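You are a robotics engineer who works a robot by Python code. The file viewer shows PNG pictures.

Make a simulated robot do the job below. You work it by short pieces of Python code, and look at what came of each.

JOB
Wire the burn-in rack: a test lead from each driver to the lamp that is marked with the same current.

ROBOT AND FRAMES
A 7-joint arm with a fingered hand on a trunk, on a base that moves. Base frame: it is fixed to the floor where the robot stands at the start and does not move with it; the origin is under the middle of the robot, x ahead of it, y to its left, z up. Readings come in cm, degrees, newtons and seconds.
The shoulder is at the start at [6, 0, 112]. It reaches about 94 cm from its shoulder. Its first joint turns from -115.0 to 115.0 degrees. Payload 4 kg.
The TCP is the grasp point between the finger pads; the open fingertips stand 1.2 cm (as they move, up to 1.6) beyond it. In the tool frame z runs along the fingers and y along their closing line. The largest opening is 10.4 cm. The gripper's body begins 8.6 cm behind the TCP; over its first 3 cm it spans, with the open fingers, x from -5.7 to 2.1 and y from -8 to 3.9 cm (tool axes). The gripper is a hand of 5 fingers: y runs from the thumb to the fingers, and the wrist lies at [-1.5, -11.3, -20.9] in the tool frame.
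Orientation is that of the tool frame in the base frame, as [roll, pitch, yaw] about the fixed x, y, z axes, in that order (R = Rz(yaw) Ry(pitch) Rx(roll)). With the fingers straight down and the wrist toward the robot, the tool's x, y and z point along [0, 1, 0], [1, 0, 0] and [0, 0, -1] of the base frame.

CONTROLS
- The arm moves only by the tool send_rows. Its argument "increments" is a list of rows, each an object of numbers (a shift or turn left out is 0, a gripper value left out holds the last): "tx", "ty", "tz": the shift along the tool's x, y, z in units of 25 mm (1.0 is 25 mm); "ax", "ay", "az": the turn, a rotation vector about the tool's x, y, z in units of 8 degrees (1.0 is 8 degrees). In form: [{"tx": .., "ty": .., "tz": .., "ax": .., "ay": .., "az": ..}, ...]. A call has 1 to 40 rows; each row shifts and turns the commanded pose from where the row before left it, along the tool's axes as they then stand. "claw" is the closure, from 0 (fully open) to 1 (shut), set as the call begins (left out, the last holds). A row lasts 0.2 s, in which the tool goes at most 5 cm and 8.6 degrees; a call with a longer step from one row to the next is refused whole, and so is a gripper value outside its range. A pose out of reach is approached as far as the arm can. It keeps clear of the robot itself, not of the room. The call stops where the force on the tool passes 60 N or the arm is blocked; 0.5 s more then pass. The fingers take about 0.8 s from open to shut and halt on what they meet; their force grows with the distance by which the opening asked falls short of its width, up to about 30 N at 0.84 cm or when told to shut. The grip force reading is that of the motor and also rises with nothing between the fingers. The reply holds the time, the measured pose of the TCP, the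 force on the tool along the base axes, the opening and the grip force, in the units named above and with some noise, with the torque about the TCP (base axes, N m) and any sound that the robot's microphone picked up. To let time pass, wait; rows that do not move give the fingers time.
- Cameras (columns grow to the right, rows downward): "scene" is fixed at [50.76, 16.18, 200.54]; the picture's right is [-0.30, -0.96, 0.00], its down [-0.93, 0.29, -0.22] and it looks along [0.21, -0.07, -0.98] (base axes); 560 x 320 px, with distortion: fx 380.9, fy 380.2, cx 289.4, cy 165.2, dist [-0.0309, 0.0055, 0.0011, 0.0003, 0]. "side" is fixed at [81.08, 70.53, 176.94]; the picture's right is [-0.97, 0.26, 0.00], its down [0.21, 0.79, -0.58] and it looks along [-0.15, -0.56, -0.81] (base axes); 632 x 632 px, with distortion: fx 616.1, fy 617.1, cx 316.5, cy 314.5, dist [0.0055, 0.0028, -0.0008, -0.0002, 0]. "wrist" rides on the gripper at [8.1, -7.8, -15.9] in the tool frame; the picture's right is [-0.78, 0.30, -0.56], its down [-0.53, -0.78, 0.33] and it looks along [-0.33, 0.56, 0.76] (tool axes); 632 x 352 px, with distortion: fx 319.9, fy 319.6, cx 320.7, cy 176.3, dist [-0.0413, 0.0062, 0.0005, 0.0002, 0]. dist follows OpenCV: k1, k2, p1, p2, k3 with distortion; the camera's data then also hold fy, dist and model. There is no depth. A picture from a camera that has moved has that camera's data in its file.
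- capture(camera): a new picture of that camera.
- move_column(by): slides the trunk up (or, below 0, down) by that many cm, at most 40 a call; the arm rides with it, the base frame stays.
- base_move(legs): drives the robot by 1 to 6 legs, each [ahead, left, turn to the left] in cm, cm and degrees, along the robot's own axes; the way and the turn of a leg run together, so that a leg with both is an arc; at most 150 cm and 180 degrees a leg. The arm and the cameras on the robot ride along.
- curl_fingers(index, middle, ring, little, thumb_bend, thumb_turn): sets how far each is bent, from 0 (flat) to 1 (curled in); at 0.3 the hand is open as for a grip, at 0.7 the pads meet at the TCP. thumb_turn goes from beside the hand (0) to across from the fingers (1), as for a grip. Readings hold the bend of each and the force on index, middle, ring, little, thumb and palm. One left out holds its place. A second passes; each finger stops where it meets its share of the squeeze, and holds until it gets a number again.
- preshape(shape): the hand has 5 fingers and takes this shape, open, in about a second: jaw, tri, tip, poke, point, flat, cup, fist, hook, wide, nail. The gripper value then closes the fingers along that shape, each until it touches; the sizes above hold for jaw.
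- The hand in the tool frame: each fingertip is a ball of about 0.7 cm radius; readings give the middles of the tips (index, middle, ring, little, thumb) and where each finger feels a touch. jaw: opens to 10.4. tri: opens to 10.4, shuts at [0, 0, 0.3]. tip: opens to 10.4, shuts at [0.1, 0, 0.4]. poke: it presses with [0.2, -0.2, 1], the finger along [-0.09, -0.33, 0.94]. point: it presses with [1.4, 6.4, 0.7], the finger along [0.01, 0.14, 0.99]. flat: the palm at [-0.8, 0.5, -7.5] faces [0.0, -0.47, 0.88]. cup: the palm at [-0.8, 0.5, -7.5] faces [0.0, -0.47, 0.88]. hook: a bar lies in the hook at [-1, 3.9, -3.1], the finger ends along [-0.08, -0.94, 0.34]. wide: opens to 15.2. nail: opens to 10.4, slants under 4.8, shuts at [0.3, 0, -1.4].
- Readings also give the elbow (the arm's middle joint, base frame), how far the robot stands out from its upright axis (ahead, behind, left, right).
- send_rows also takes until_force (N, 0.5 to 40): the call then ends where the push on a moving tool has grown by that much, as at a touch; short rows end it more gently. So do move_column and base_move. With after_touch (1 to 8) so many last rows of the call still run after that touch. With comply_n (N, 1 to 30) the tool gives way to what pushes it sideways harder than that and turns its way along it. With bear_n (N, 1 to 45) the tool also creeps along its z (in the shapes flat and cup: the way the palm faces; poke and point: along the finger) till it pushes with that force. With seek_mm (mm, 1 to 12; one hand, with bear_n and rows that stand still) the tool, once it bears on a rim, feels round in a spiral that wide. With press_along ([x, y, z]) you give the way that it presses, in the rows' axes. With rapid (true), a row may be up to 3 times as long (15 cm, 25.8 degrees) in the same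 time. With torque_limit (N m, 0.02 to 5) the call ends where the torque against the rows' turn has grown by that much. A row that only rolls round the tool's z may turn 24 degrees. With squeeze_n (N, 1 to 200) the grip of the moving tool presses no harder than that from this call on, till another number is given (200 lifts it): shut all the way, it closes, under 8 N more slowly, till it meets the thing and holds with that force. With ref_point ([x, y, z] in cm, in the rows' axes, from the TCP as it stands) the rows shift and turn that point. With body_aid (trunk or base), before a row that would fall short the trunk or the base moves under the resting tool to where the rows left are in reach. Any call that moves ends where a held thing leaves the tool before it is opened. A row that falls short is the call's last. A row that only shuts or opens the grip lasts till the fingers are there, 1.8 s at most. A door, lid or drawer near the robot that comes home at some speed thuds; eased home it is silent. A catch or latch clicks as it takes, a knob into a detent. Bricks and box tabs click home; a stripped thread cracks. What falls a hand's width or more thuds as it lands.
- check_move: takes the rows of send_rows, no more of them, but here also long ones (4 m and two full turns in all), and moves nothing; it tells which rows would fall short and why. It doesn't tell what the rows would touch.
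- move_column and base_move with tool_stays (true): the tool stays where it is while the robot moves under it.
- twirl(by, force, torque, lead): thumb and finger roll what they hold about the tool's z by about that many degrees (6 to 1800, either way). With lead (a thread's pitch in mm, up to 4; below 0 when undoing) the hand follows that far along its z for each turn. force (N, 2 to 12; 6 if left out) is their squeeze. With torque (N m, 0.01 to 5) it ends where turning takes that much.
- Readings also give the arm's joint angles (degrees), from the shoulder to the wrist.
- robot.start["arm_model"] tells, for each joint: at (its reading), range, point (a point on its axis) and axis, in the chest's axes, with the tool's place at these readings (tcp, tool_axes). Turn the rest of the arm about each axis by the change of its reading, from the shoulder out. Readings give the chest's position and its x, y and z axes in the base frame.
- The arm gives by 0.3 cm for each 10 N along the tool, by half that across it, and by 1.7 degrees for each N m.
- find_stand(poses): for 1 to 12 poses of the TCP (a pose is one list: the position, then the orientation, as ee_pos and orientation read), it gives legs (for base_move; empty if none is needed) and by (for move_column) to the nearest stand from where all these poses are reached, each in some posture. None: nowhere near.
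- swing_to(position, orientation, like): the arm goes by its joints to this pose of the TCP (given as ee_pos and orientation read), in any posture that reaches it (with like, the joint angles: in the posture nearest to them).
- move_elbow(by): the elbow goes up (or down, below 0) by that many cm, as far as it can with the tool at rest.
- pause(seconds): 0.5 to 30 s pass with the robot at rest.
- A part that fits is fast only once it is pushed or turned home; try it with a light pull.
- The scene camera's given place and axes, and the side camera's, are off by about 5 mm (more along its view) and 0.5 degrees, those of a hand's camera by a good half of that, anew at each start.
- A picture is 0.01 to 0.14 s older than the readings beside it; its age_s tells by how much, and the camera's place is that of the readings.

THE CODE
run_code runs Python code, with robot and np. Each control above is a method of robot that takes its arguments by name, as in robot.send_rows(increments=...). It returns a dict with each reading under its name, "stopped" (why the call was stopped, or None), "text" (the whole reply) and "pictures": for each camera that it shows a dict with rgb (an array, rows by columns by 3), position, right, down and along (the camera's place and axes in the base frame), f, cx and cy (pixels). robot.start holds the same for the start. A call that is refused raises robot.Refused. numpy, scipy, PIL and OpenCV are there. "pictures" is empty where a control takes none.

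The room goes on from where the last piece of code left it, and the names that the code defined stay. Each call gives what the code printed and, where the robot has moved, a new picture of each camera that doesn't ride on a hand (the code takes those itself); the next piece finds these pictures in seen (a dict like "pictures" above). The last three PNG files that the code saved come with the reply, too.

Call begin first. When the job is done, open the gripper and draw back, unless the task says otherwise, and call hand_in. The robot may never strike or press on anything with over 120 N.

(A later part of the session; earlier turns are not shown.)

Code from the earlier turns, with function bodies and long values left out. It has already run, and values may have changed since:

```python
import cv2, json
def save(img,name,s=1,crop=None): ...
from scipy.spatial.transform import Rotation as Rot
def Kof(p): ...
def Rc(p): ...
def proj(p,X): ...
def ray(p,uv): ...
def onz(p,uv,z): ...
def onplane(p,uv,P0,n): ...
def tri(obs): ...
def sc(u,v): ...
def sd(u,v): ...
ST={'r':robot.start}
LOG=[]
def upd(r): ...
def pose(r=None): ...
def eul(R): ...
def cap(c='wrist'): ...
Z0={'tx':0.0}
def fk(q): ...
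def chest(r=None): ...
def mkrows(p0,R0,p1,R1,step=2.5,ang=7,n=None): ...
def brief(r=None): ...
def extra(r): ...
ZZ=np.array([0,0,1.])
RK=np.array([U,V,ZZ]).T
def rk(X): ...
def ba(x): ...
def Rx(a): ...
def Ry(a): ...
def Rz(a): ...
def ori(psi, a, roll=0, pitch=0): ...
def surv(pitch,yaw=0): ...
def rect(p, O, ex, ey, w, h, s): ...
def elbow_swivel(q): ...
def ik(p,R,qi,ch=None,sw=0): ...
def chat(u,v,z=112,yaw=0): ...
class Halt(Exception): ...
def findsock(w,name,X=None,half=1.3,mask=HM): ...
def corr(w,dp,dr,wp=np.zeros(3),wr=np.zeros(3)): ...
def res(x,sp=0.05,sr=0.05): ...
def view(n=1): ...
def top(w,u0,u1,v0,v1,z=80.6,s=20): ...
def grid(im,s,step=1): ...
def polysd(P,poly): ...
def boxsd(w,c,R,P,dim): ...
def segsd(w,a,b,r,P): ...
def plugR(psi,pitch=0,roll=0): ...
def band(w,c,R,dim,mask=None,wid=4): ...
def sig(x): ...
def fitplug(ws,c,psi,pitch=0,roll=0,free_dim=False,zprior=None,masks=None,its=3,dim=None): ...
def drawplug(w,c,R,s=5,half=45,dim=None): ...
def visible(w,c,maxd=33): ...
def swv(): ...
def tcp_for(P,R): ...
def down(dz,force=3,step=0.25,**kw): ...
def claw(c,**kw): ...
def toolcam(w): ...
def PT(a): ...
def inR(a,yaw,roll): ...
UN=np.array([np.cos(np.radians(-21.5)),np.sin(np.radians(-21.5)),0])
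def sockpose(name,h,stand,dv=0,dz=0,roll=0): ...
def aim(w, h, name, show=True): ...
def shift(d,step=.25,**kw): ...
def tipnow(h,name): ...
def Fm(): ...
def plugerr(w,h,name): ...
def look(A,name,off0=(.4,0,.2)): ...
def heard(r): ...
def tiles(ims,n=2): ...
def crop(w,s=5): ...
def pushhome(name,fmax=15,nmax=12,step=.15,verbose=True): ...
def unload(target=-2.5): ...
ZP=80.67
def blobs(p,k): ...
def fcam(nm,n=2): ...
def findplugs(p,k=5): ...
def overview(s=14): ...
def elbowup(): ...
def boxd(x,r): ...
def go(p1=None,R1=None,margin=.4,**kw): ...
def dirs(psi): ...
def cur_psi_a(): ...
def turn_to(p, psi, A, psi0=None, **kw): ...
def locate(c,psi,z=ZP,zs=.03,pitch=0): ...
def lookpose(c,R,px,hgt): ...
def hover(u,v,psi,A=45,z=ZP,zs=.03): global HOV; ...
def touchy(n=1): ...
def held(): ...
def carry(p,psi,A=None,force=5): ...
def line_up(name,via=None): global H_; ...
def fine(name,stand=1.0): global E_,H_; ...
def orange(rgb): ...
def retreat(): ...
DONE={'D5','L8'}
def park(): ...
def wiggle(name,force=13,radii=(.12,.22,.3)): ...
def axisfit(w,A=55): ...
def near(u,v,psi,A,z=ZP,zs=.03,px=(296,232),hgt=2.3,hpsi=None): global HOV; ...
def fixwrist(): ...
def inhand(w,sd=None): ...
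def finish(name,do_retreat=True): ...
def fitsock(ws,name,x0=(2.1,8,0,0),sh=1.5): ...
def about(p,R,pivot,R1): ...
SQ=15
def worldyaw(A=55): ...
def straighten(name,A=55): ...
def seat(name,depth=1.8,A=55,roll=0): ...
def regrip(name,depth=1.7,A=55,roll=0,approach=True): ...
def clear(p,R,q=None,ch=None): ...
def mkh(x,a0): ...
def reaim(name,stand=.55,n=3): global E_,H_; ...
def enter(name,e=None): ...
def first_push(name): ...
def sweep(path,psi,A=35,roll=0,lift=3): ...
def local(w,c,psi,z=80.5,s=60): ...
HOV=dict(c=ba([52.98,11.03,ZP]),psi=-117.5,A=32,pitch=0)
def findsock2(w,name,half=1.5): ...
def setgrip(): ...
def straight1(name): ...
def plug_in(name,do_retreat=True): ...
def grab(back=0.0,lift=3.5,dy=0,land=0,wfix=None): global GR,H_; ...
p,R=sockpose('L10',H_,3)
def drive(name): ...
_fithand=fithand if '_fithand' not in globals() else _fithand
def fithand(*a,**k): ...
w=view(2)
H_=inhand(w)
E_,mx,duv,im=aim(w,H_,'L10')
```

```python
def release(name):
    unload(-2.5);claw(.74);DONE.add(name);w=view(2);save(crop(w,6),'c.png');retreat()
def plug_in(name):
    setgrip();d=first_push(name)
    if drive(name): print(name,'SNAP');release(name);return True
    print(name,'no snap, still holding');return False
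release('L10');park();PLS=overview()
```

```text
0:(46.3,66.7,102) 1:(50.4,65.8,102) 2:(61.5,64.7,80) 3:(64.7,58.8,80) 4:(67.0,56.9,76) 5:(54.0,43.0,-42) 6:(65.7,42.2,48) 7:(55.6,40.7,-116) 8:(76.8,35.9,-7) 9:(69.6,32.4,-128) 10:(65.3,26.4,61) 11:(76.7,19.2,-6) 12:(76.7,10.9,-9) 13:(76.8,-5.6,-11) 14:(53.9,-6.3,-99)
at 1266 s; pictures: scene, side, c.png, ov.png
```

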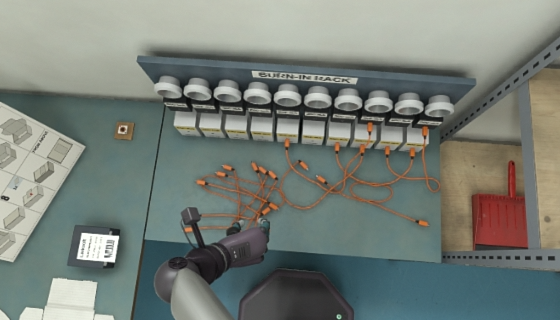

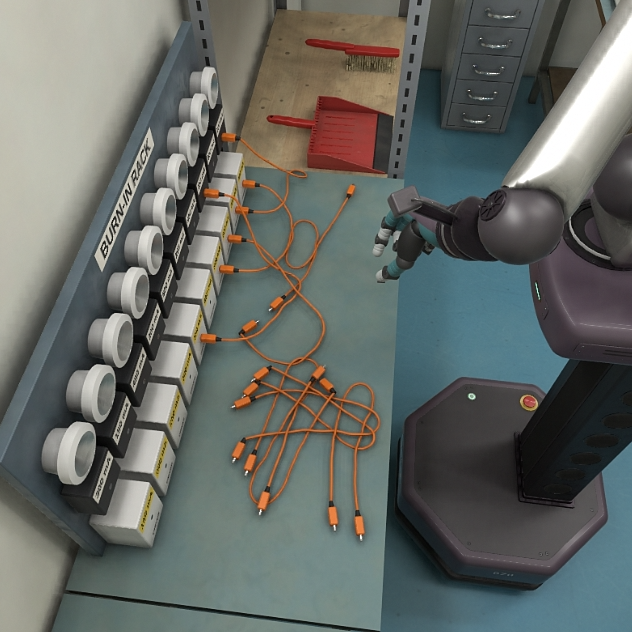

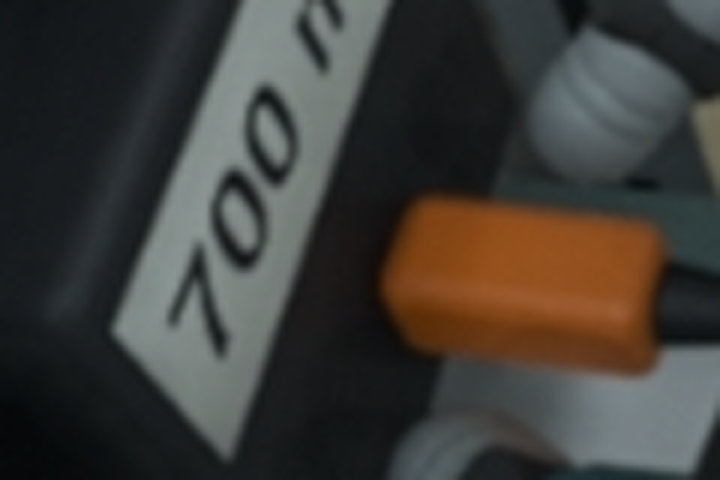

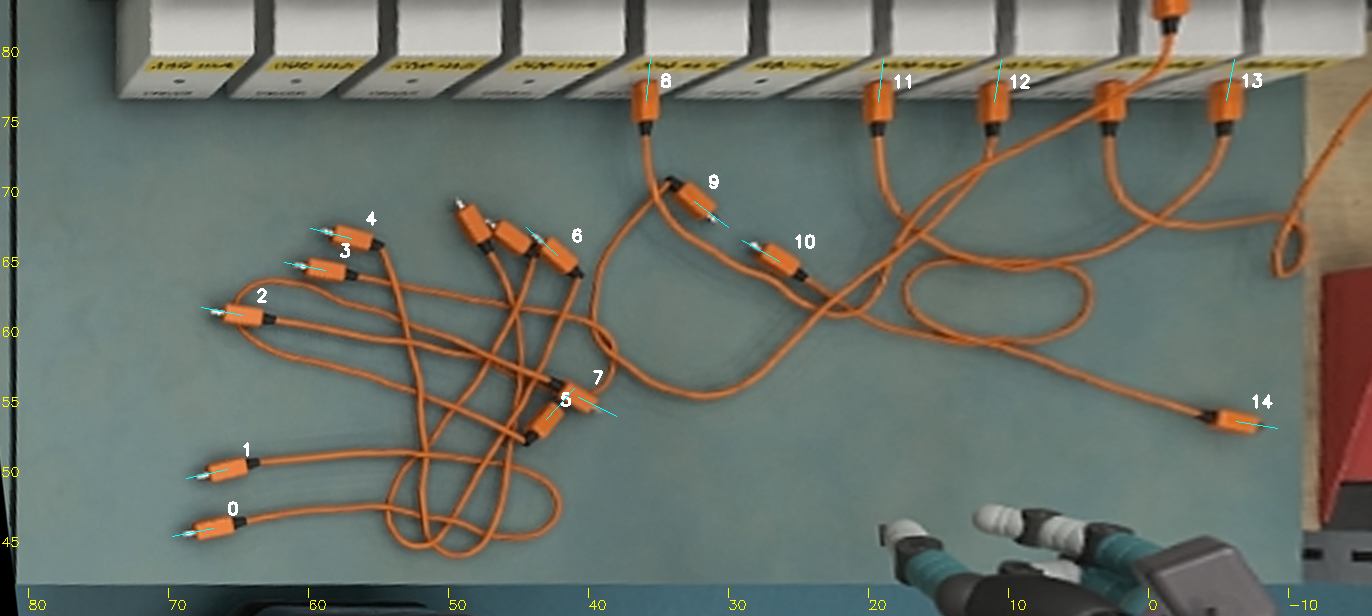

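```python
def peek(u,v,psi,A=38,z=ZP,px=(285,226),hgt=2.6,pre=None):
    global HOV
    c=ba([u,v,z]);R=ori(psi,A);pl=lookpose(c,R,px,hgt)
    if np.linalg.norm(pose()[0]-pl)>6 or Rot.from_matrix(pose()[1].T@R).magnitude()>.35:
        p=rk(pose()[0])
        if p[2]<90: go(ba([min(p[0],68),p[1],91]),fix=False,quiet=True,until_force=5)
        turn_to(pl+ZZ*9 if pre is None else ba(pre),psi,A);elbowup()
    go(pl,R,fix=False,quiet=True,step=1.2,until_force=4)
    w,x,e,n=locate(c,psi,z);print(' peek',x[:6],round(e,2),n,brief(),round(swv()),clear(*pose()))
    save(np.hstack([drawplug(w,ba(x[:3]),plugR(*x[3:6]),s=4,half=70)[:560],local(w,ba(x[:3]),x[3])[:560]]),'a.png');save(w,'w.png',1.5)
    HOV=dict(c=ba(x[:3]),psi=x[3],A=A,pitch=x[4]);return x
claw(.79)
peek(65.3,26.4,58,40,pre=[61,29,92])
```

```text
peek [65.48 26.19 80.67 56.82 -1.07 -3.11] 0.1 [507] t1277 p[67.13, -0.16, 83.55] o[179.9, -40.0, 36.7] F[-0.17, -0.19, -0.01] gap2.09 gf0.0 q[31, 71, 10, 111, -29, -48, 43] stop:None 12 (np.float64(4.869684415103521), 'table', 8)
at 1277 s; pictures: scene, side, a.png, w.png
```

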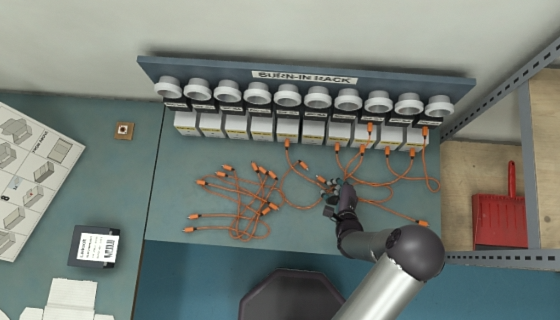

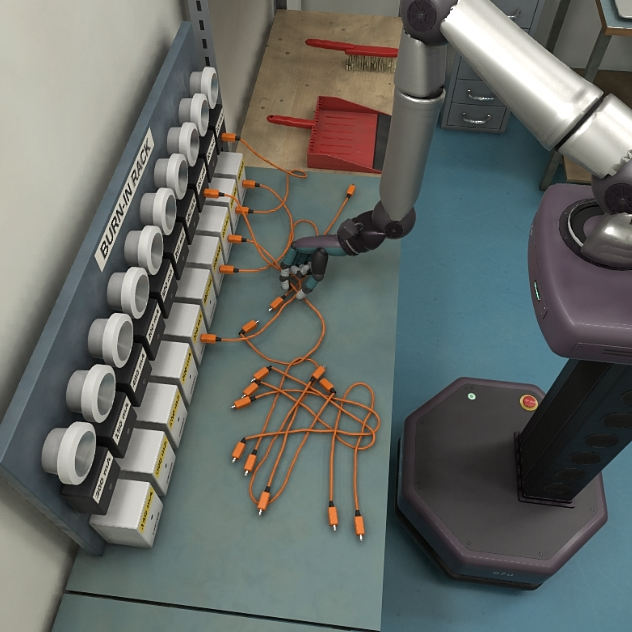

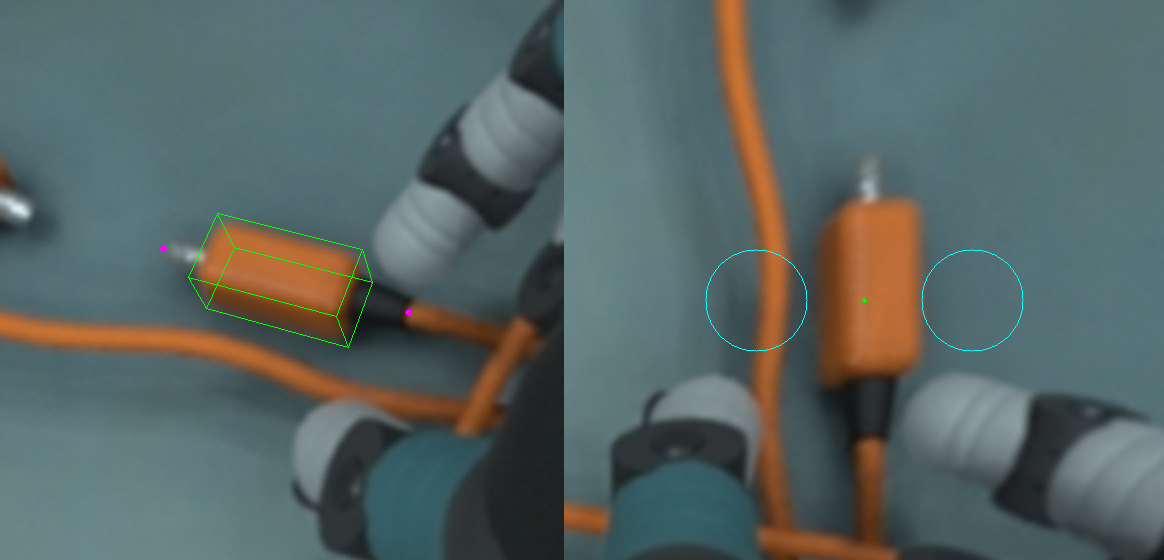

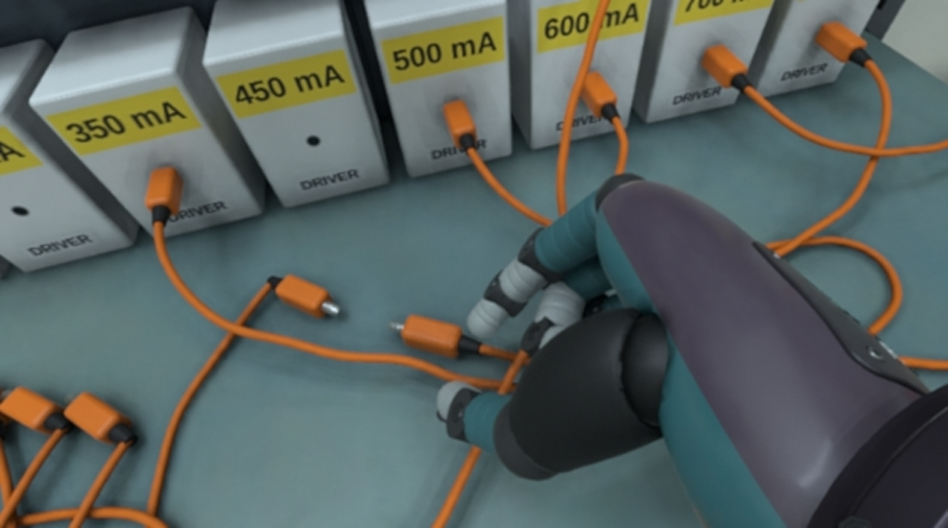

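```python
def grab(back=0.0,lift=3.5,dy=0,land=0,wfix=None,path=None):
    global H_,GR
    c,psi,A=HOV['c'],HOV['psi'],HOV['A'];R=ori(psi,A);d,y=dirs(psi)
    path=path or ([(land-back,dy),(-back,dy)] if land else [(-back,dy)])
    go(tcp_for(c+ZZ*1.7+d*path[0][0]+y*path[0][1],R),R,quiet=True,step=.8,until_force=5)
    r=down(pose()[0][2]-(c[2]+.2),force=2.5,step=.15)
    print(' down z',r['ee_pos'][2],r['finger forces'],r.get('touch'))
    if r['ee_pos'][2]>c[2]+HOV.get('zmax',.85): 
        save(view(2),'w.png',2);raise Halt('fingers stand on something')
    z=pose()[0][2]+.02
    for a,b in path[1:]:
        p=tcp_for(c+d*a+y*b,R);p[2]=z;go(p,R,step=.3,fix=False,quiet=True,until_force=5)
    r=upd(robot.pause(seconds=.5));zg=r['ee_pos'][2]
    w0=view(1)
    if len(path)>2:
        save(w0,'w.png',2);print(' at',rk(pose()[0]),r['finger forces']);HOV['zg']=zg;return
    return shut(zg,w0,lift,wfix)
def shut(zg=None,w0=None,lift=3.5,wfix=None):
    global H_,GR
    c,A=HOV['c'],HOV['A'];zg=zg or pose()[0][2];w0=w0 or view(1)
    r=claw(1.0,squeeze_n=8);r=upd(robot.send_rows(increments=[Z0]*3,claw=1.0,squeeze_n=SQ));setgrip();r=ST['r']
    print(' shut',r['finger_gap'],r['grasp_force'],r['finger forces'],r.get('touch'))
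    r=go(pose()[0]+ZZ*lift,step=.8,fix=False,quiet=True)
    GR=dict(A=A,w=wfix or (zg-c[2])*.6+.6*.4);w=view(3)
    H_=inhand(w);print(' held',H_['x'],round(H_['rms'],2),'w0',round(GR['w'],2),'gf',ST['r']['grasp_force'],'F',rk(ST['r']['mean force']),ST['r'].get('touch'))
    save(np.hstack([cv2.resize(w0['rgb'][187:278,260:351],(546,546),interpolation=cv2.INTER_CUBIC),H_['im']]),'b.png')
    if not held() or (H_['rms']<.2 and (abs(H_['x'][4])>12 or abs(H_['x'][3]-A)>9)): raise Halt('bad grip')
    return H_
r=claw(.6);print(r['fingertips'][0],r['fingertips'][4])
ty=r['fingertips'][4][1]
grab(path=[(3.7,-.8-ty),(3.4,-3.0-ty),(-.8,-3.0-ty),(0,0)])
```

```text
[-0.01, 2.79, 0.42] [0.06, -2.93, 0.26]
 down z 81.2 [0.0, 0.0, 0.1, 0.1, 0.4, 0.0] [None, None, None, None, [-0.4, -3.1, 1.22]]
 at [65.22 25.88 81.28] [0.0, 0.0, 0.0, 0.0, 1.6, 0.1]
at 1293 s; pictures: scene, side, w.png
```

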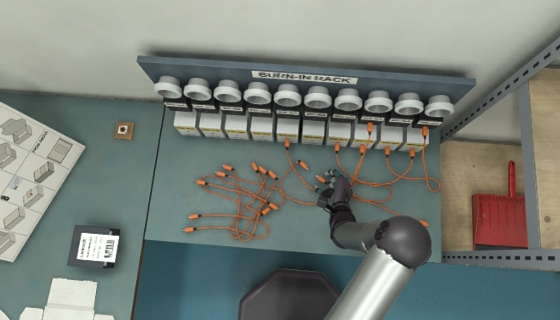

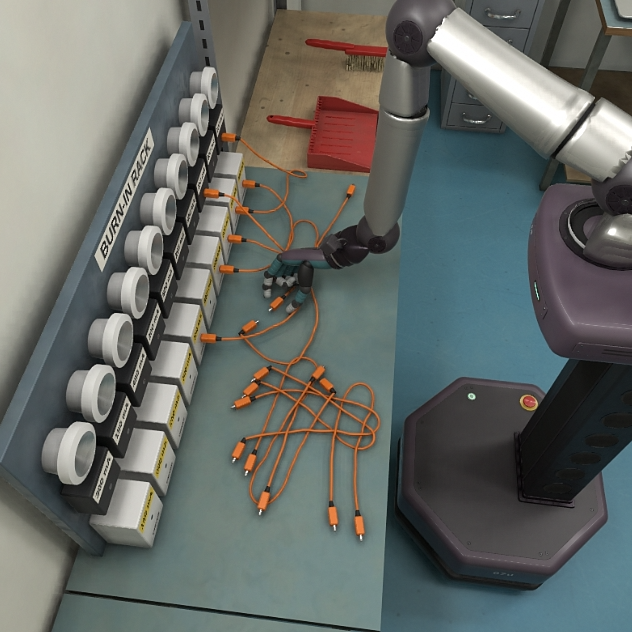

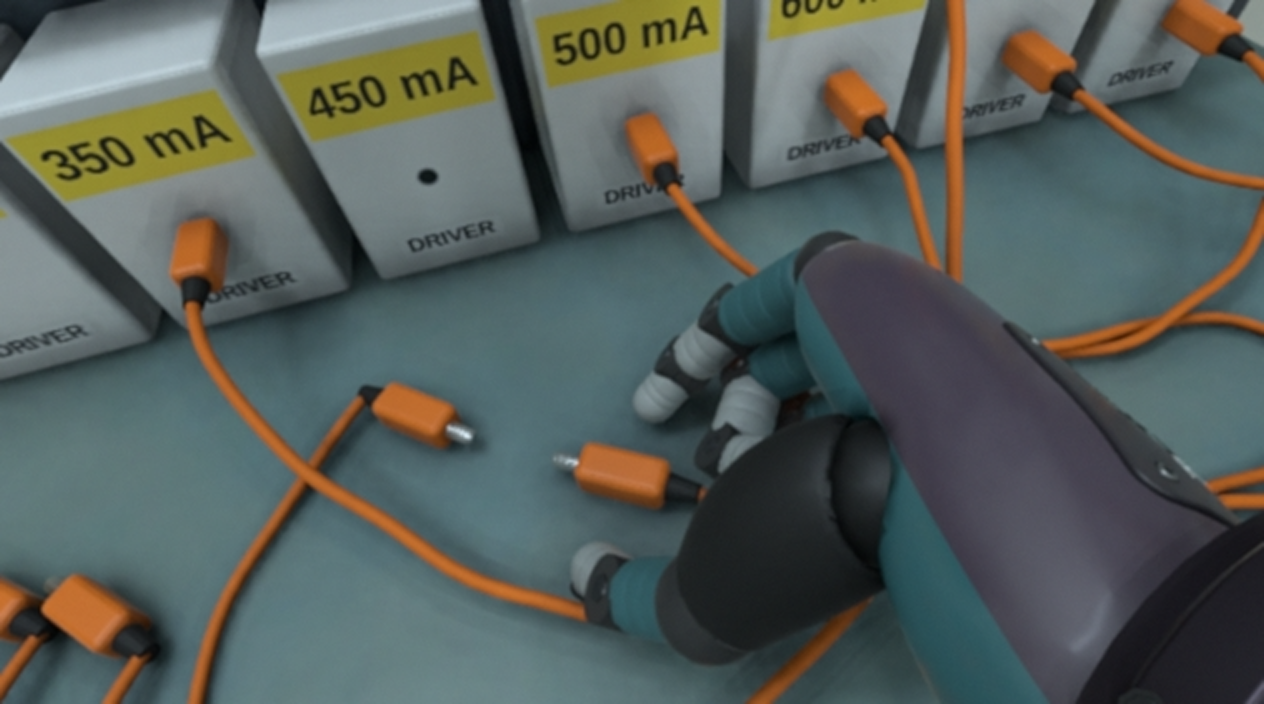

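```python
import inspect
w=view(1)
save(w['rgb'],'w.png',2)
s=fcam('side')
save(s['rgb'],'s.png',2)
print(HOV)
```

```text
{'c': array([70.52,  0.25, 80.67]), 'psi': np.float64(56.82272277576068), 'A': 40, 'pitch': np.float64(-1.0744450062198245), 'zg': 81.29}
at 1293 s; pictures: scene, side, w.png, s.png
```

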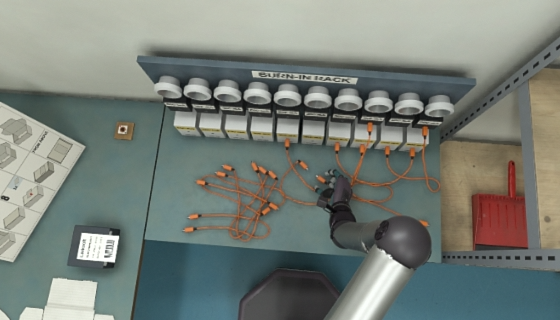

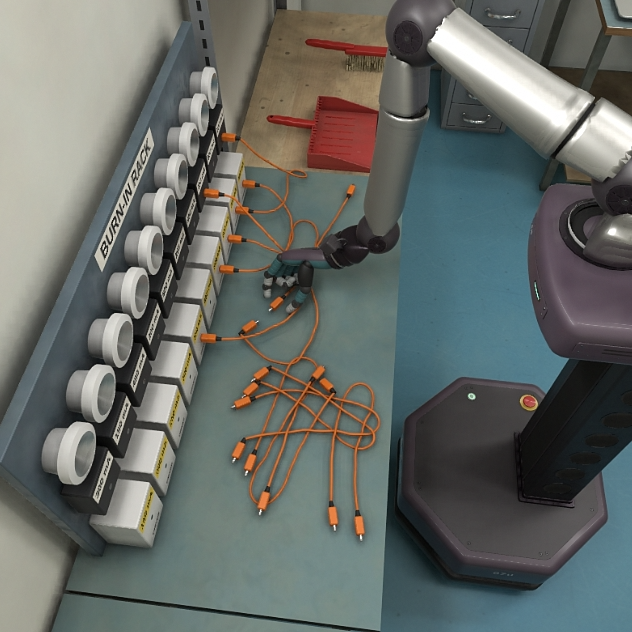

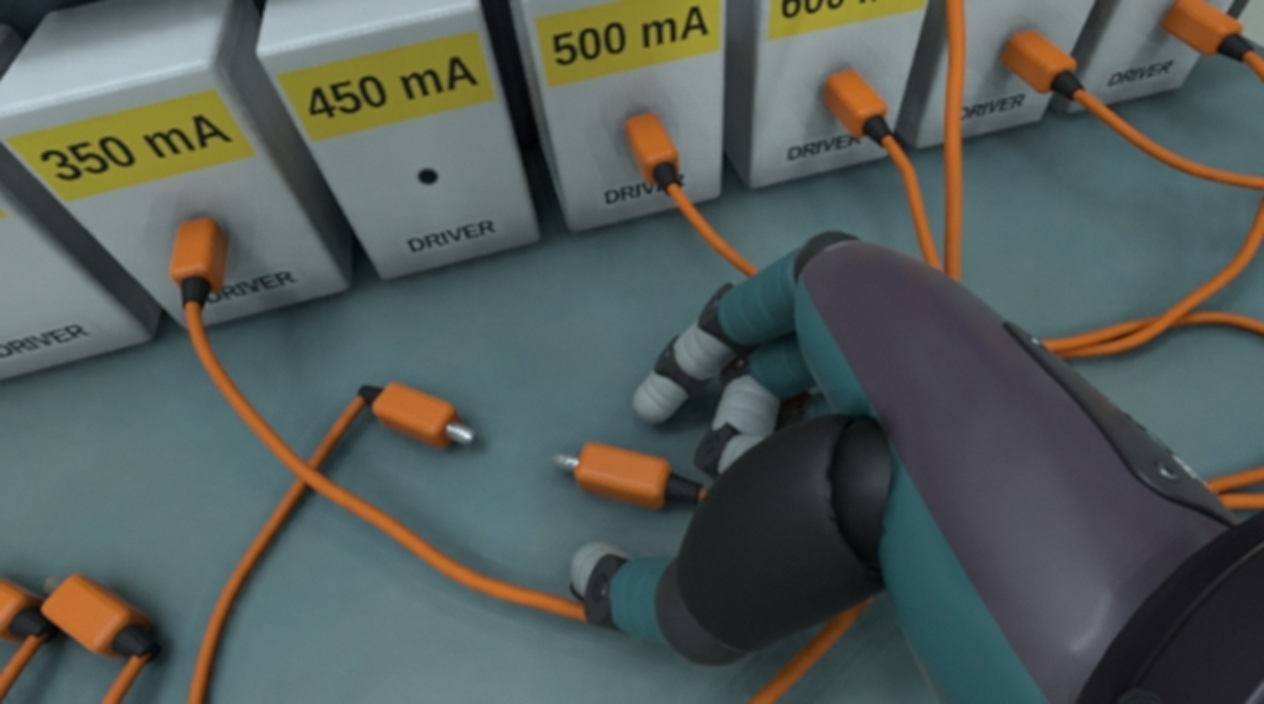

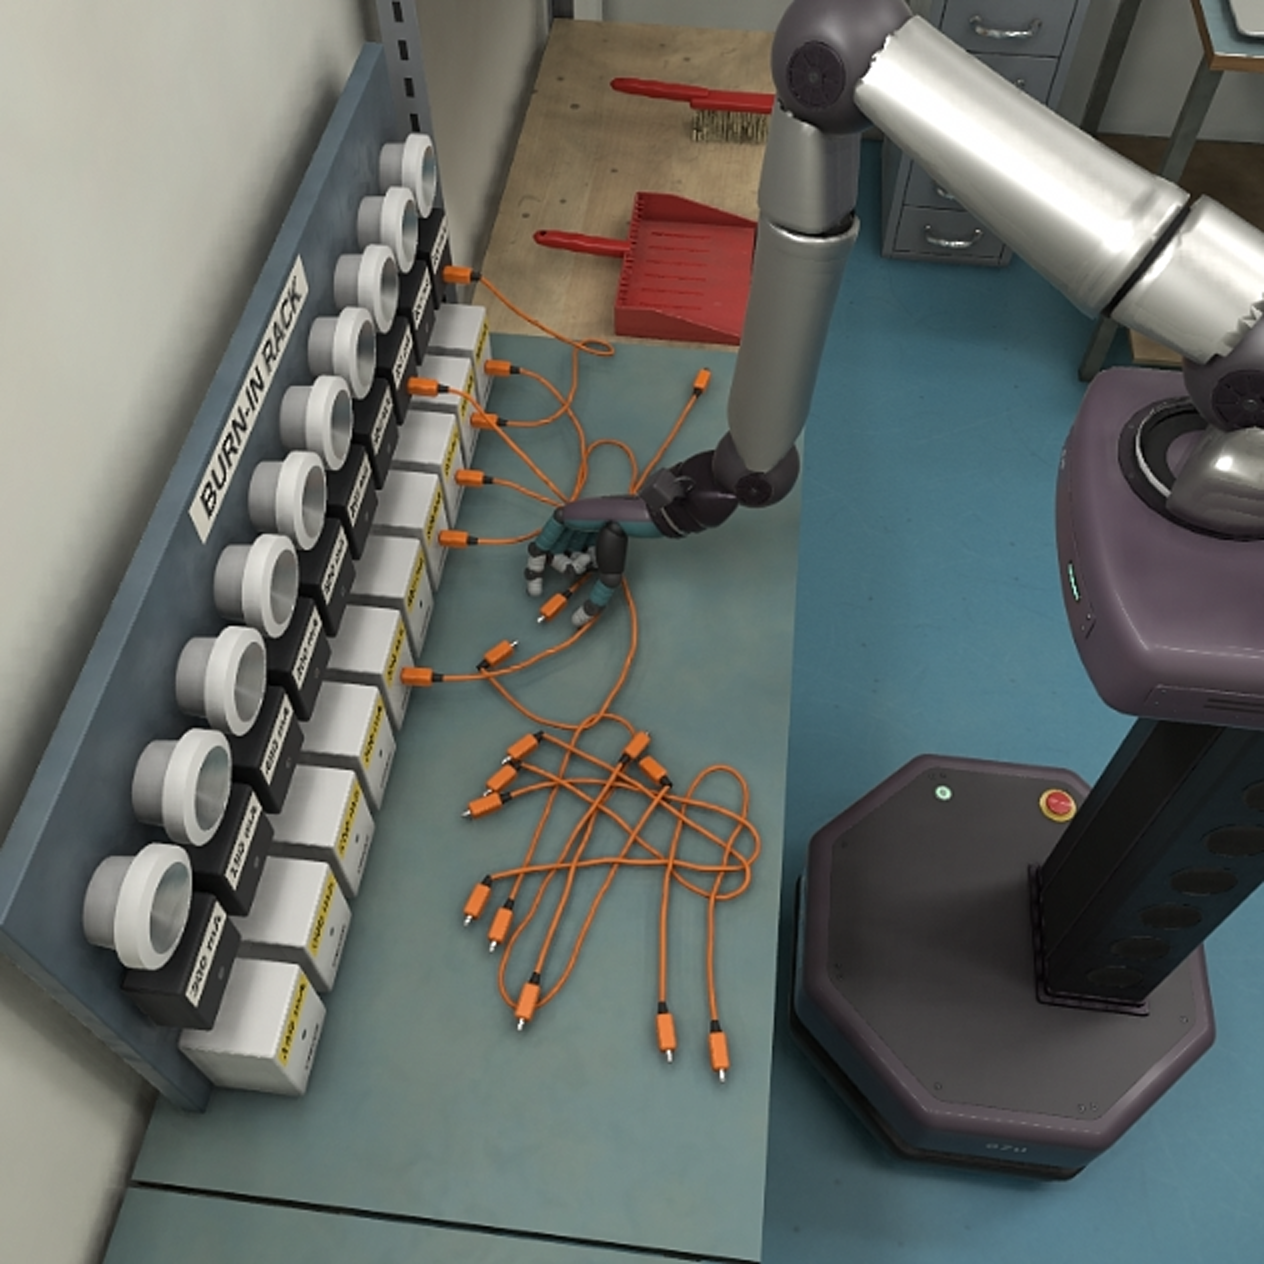

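```python
try:
    shut()
except Halt as e: print('HALT',e)
save(view(1),'w.png',1.5)
```

```text
 grip raised [12.1, 0.0, 0.0, 0.0, 13.4, 0.0]
 shut 0.44 12.0 [12.1, 0.0, 0.0, 0.0, 13.4, 0.0] [[0.06, 0.57, 0.38], None, None, None, [-0.04, -0.75, 0.43]]
 held [ 0.43 -0.12  0.62 40.21 -3.07 -4.53] 0.1 w0 0.6 gf 11.9 F [ 0.1   0.2  -0.67] [[0.15, 0.58, 0.41], None, None, None, [-0.05, -0.67, 0.36]]
at 1301 s; pictures: scene, side, b.png, w.png
```

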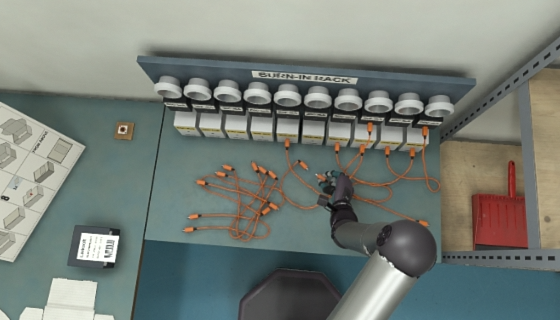

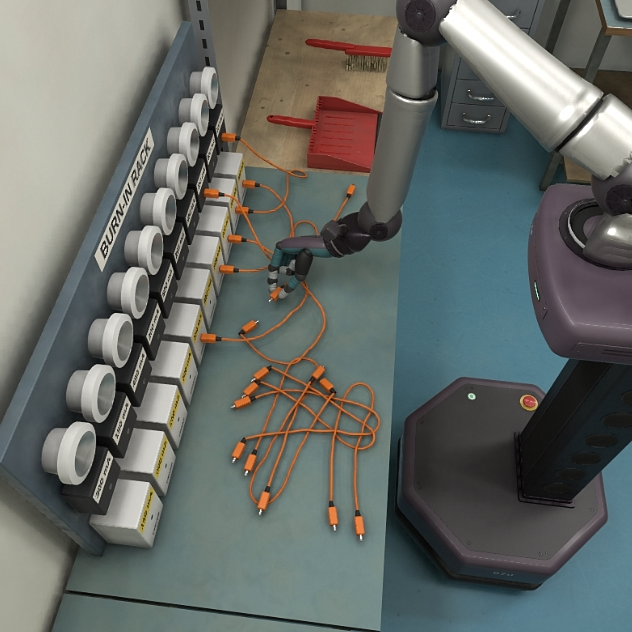

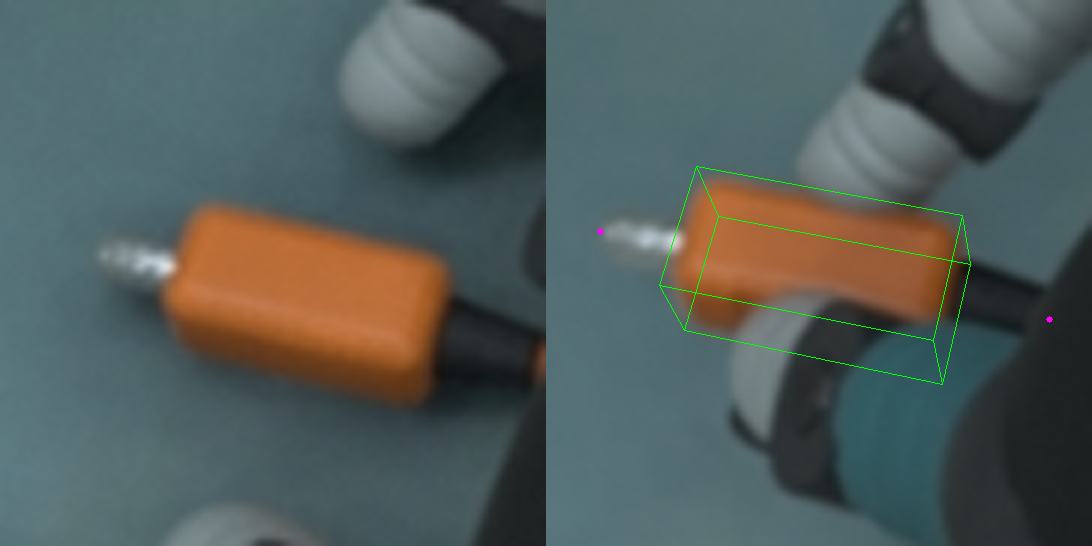

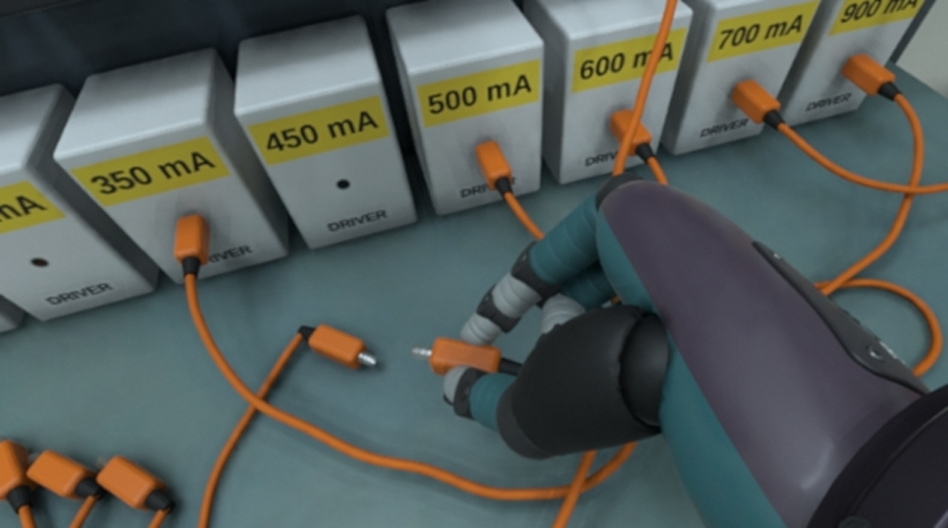

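```python
try:
    carry(ba([64,25,90]),45)
    print(rk(Fm()@RK.T) if False else Fm())
    carry(ba([59,20,96]),20)
    print(Fm())
except Halt as e: print('HALT',e)
save(view(1),'w.png',1.5)
s=fcam('side');save(s['rgb'],'s.png',3,crop=(150,100,420,420))
print(brief())
```

```text
[ 0.25 -0.11 -0.27]
[0.26 0.66 0.16]
t1310 p[62.39, -3.02, 96.27] o[-179.9, -40.2, -1.9] F[-0.07, -0.27, -0.18] gap0.39 gf11.9 q[21, 46, 13, 132, 24, -53, 43] stop:None
at 1310 s; pictures: scene, side, w.png, s.png
```

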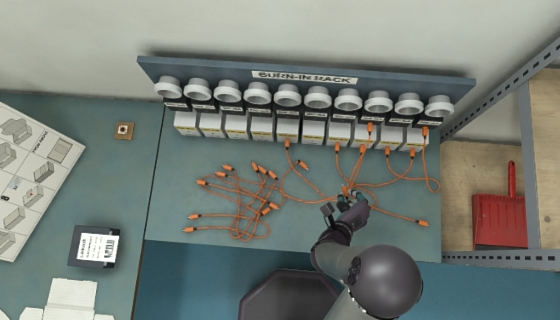

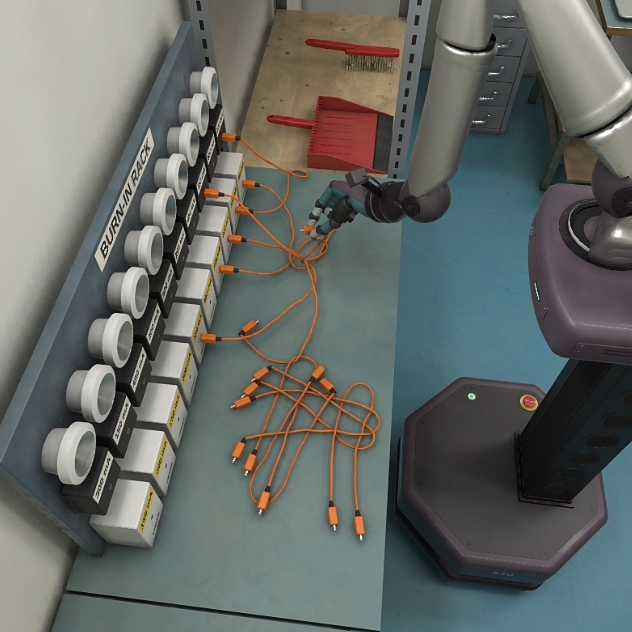

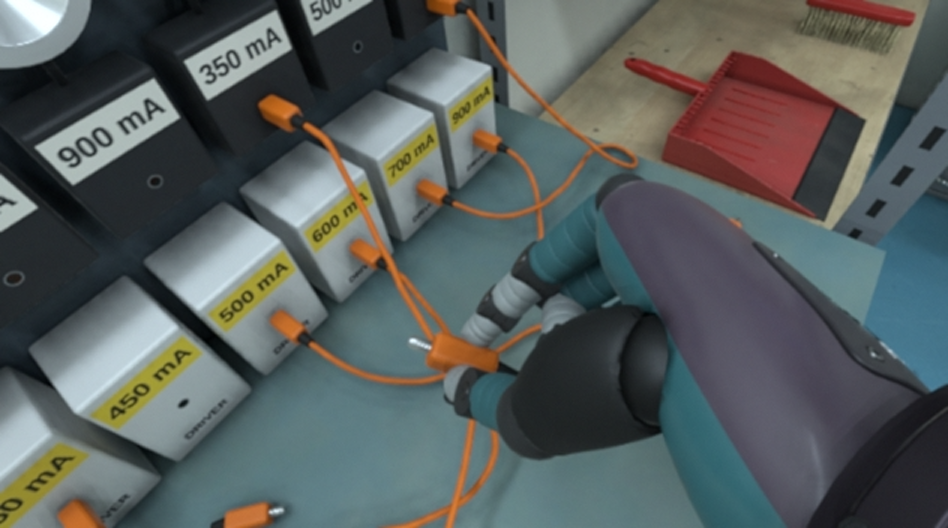

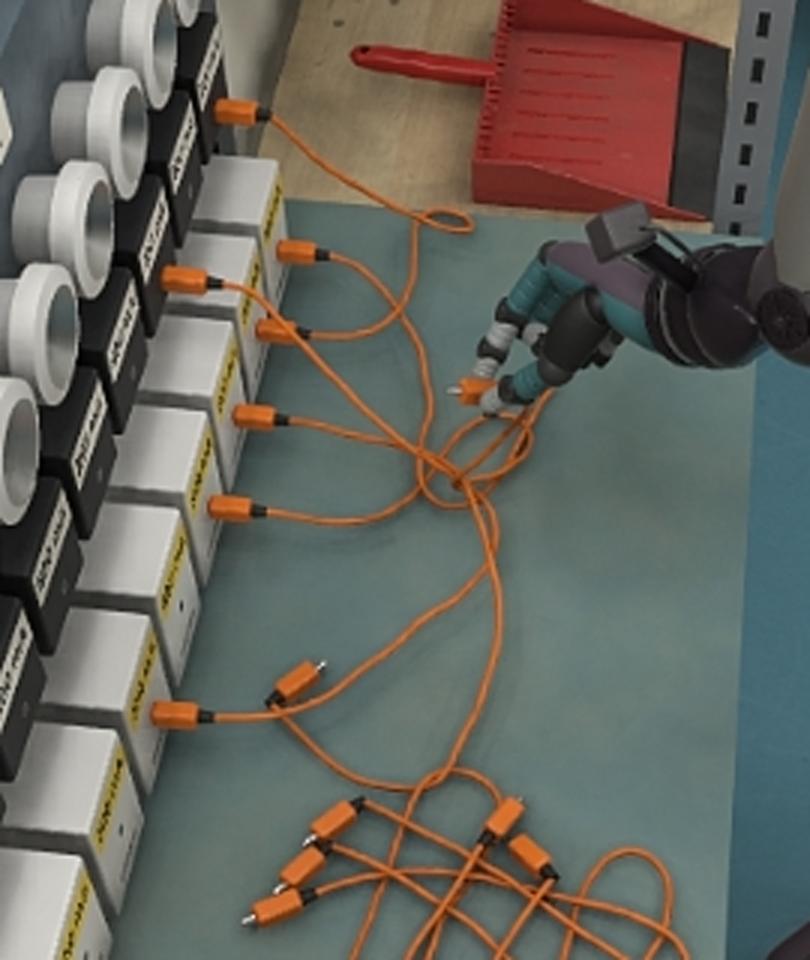

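```python
try:
    w=view(2);h=inhand(w);print(h['x'],h['rms'])
    line_up('L9',via=[[60,13,97.5,8],[64,7,98,0]])
except Halt as e: print('HALT',e)
s=fcam('side');save(s['rgb'],'s.png',3,crop=(150,100,420,420))
print(brief())
```

```text
[ 0.6  -0.1   0.59 26.97  2.07  3.58] 0.2896189744176954
 a [ 1.2  -0.04  0.56 17.36  6.77 18.71] 0.33 F [-0.14  0.01 -0.56]
 b [ 1.1   0.    0.59 34.79 25.77 24.88] 0.3
 c [ 0.68 -0.12  0.67 18.87  7.08 -0.94] 0.15 aim [ 1.71 -0.63 -0.47] 0.96 [-0.24  1.12] F [-0.37  0.32  0.07] t1329 p[72.52, -22.53, 97.35] o[179.8, -34.6, 4.3] F[-0.23, 0.43, 0.07] gap0.36 gf11.9 q[37, 55, 18, 92, 34, -19, 6] stop:None 15
t1329 p[72.52, -22.53, 97.35] o[179.8, -34.6, 4.3] F[-0.23, 0.43, 0.07] gap0.36 gf11.9 q[37, 55, 18, 92, 34, -19, 6] stop:None
at 1330 s; pictures: scene, side, a.png, w.png, s.png
```

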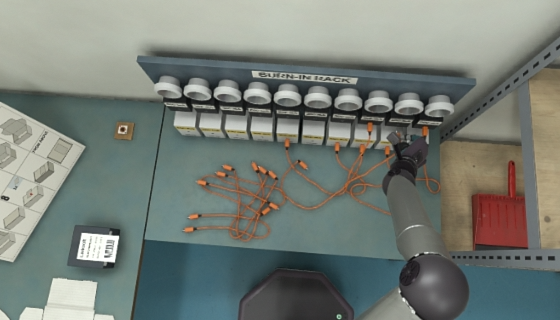

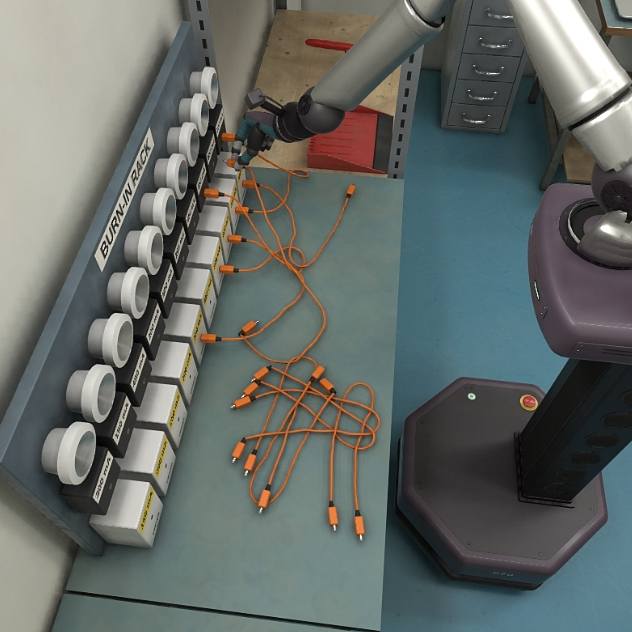

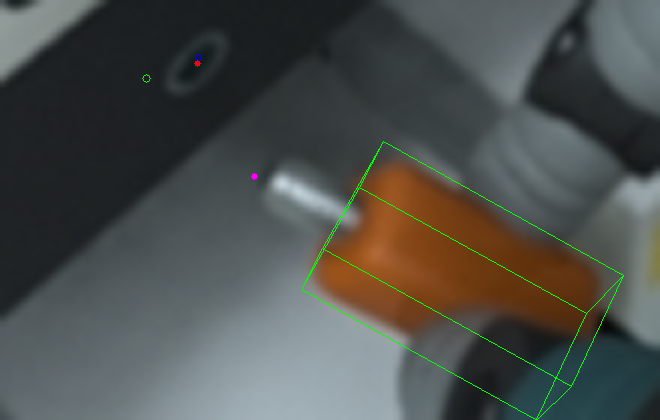

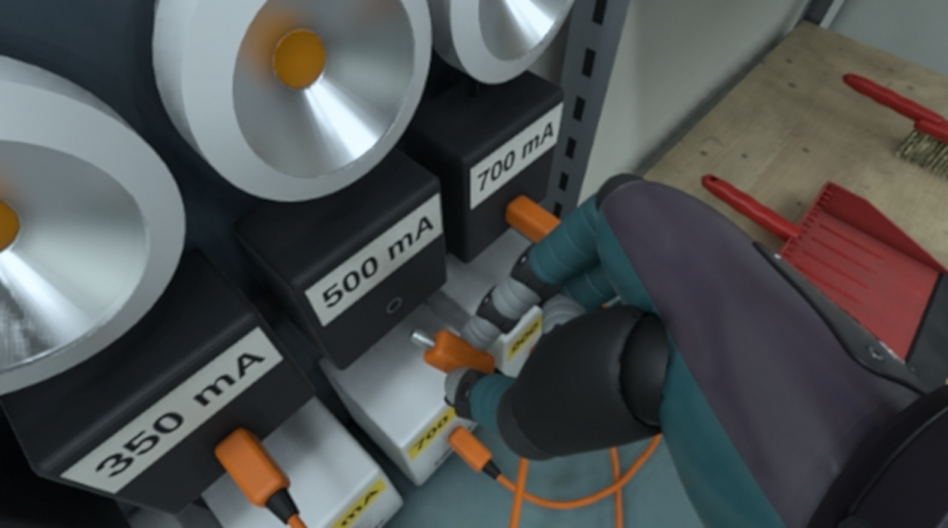

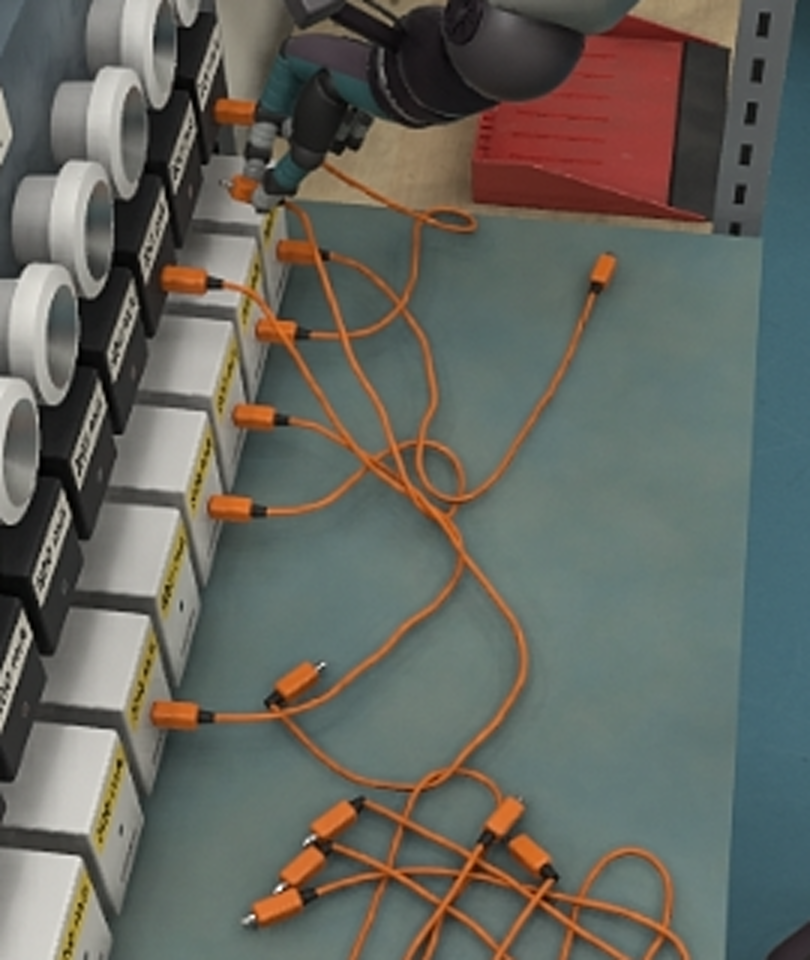

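```python
GR['A']=20
w=view(3);h=fithand(w,a0=20,off0=(.6,-.12,.62),sd=(.5,.06,.08,6,6,6),yaw0=4);print(h['x'],h['rms'])
save(h['im'],'b.png')
for st in (1,0,-1.1):
    p,R=sockpose('L9',h,st);print(st,rk(p),clear(p,R))
```

```text
[ 0.51 -0.1   0.78 16.2  12.44 -0.19] 0.14475480032682383
1 [76.17  5.92 97.49] (np.float64(2.3585625397983647), 'lamps', 11)
0 [77.17  5.92 97.49] (np.float64(1.3585640628850881), 'lamps', 11)
-1.1 [78.27  5.92 97.49] (np.float64(0.25856573828046114), 'lamps', 11)
at 1333 s; pictures: scene, side, b.png
```

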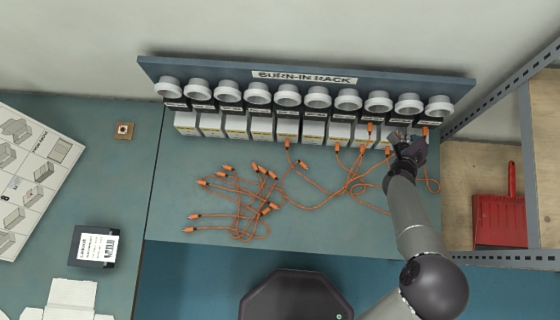

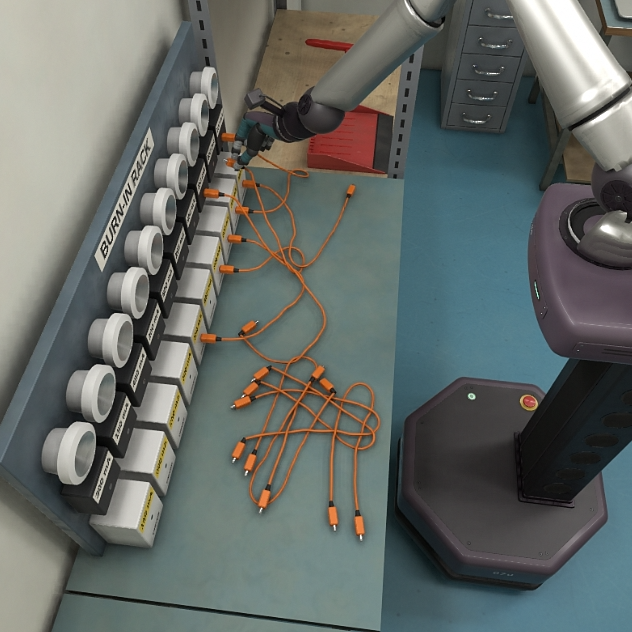

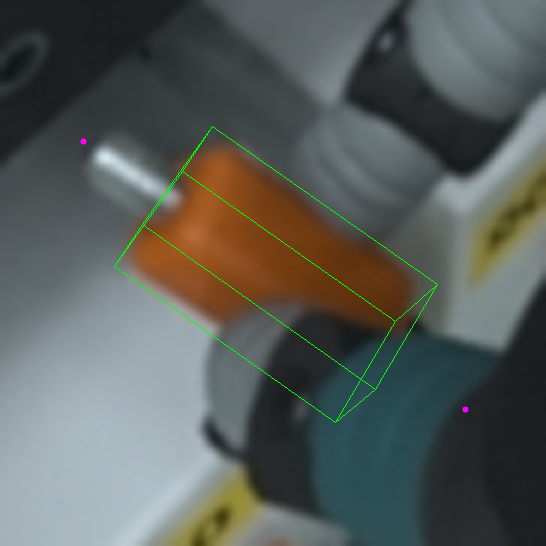

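```python
def touchstat(n=8):
    T=[];P=[]
    for i in range(n):
        r=upd(robot.pause(seconds=.5));t=r['touch']
        if t[0] is None or t[4] is None: continue
        T.append([t[0],t[4]]);P.append([r['fingertips'][0],r['fingertips'][4]])
    T=np.array(T);P=np.array(P);print('touch',T.mean(0),T.std(0));print('tips',P.mean(0),P.std(0));return T.mean(0),P.mean(0)
T_,P_=touchstat()
for l in LOG[-140:]:
    if 1293<l['t']<1312 and l.get('touch') and l['touch'][0] and l['touch'][4]: print(round(l['t'],1),l['touch'][0],l['touch'][4],l['fingertips'][0],l['fingertips'][4])
s=fcam('side')
tp,tR=pose()
im=cv2.resize(s['rgb'][145:180,212:257],None,fx=16,fy=16,interpolation=cv2.INTER_CUBIC)
for col,hh in [((255,0,255),h),((0,255,255),H_)]:
    for pt in (hh['tip'],hh['c']+hh['R'][:,0]*1.35,hh['c']):
        q=proj(s,tp+tR@pt)[0];cv2.circle(im,tuple(int(k) for k in((q-[212,145]+.5)*16)),3,col,-1)
save(im,'a.png')
```

```text
touch [[ 0.08  0.59  0.39]
 [-0.02 -0.7   0.4 ]] [[0.05 0.03 0.03]
 [0.08 0.04 0.05]]
tips [[ 0.08  1.    0.52]
 [-0.09 -1.19  0.29]] [[0.   0.   0.  ]
 [0.07 0.02 0.01]]
1296.0 [0.11, 0.6, 0.35] [0.0, -0.77, 0.39] [0.13, 1.14, 0.37] [0.0, -1.33, 0.27]
1297.0 [0.07, 0.63, 0.47] [0.05, -0.69, 0.41] [0.12, 0.97, 0.31] [-0.06, -1.16, 0.26]
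1298.1 [0.06, 0.57, 0.38] [-0.04, -0.75, 0.43] [0.12, 0.97, 0.31] [-0.06, -1.16, 0.26]
1299.7 [0.09, 0.61, 0.43] [0.04, -0.64, 0.41] [0.11, 1.01, 0.36] [-0.06, -1.16, 0.26]
1300.2 [0.15, 0.58, 0.41] [-0.05, -0.67, 0.36] [0.11, 1.01, 0.36] [-0.06, -1.16, 0.26]
1300.7 [0.12, 0.64, 0.46] [0.03, -0.57, 0.35] [0.11, 1.01, 0.36] [-0.06, -1.16, 0.26]
1303.6 [-0.04, 0.59, 0.38] [-0.09, -0.7, 0.39] [0.11, 1.01, 0.36] [-0.12, -1.19, 0.27]
1304.3 [-0.02, 0.65, 0.34] [0.02, -0.58, 0.33] [0.12, 1.02, 0.54] [-0.12, -1.11, 0.29]
1308.8 [0.03, 0.63, 0.41] [0.08, -0.65, 0.43] [0.17, 1.04, 0.4] [0.08, -1.25, 0.3]
1309.4 [0.0, 0.64, 0.4] [0.01, -0.6, 0.36] [0.06, 1.11, 0.5] [0.01, -1.23, 0.28]
1310.0 [-0.02, 0.73, 0.36] [0.02, -0.53, 0.46] [0.06, 1.11, 0.5] [0.01, -1.23, 0.28]
1310.7 [-0.05, 0.68, 0.4] [-0.01, -0.57, 0.41] [0.06, 1.11, 0.5] [0.01, -1.23, 0.28]
at 1338 s; pictures: scene, side, a.png
```

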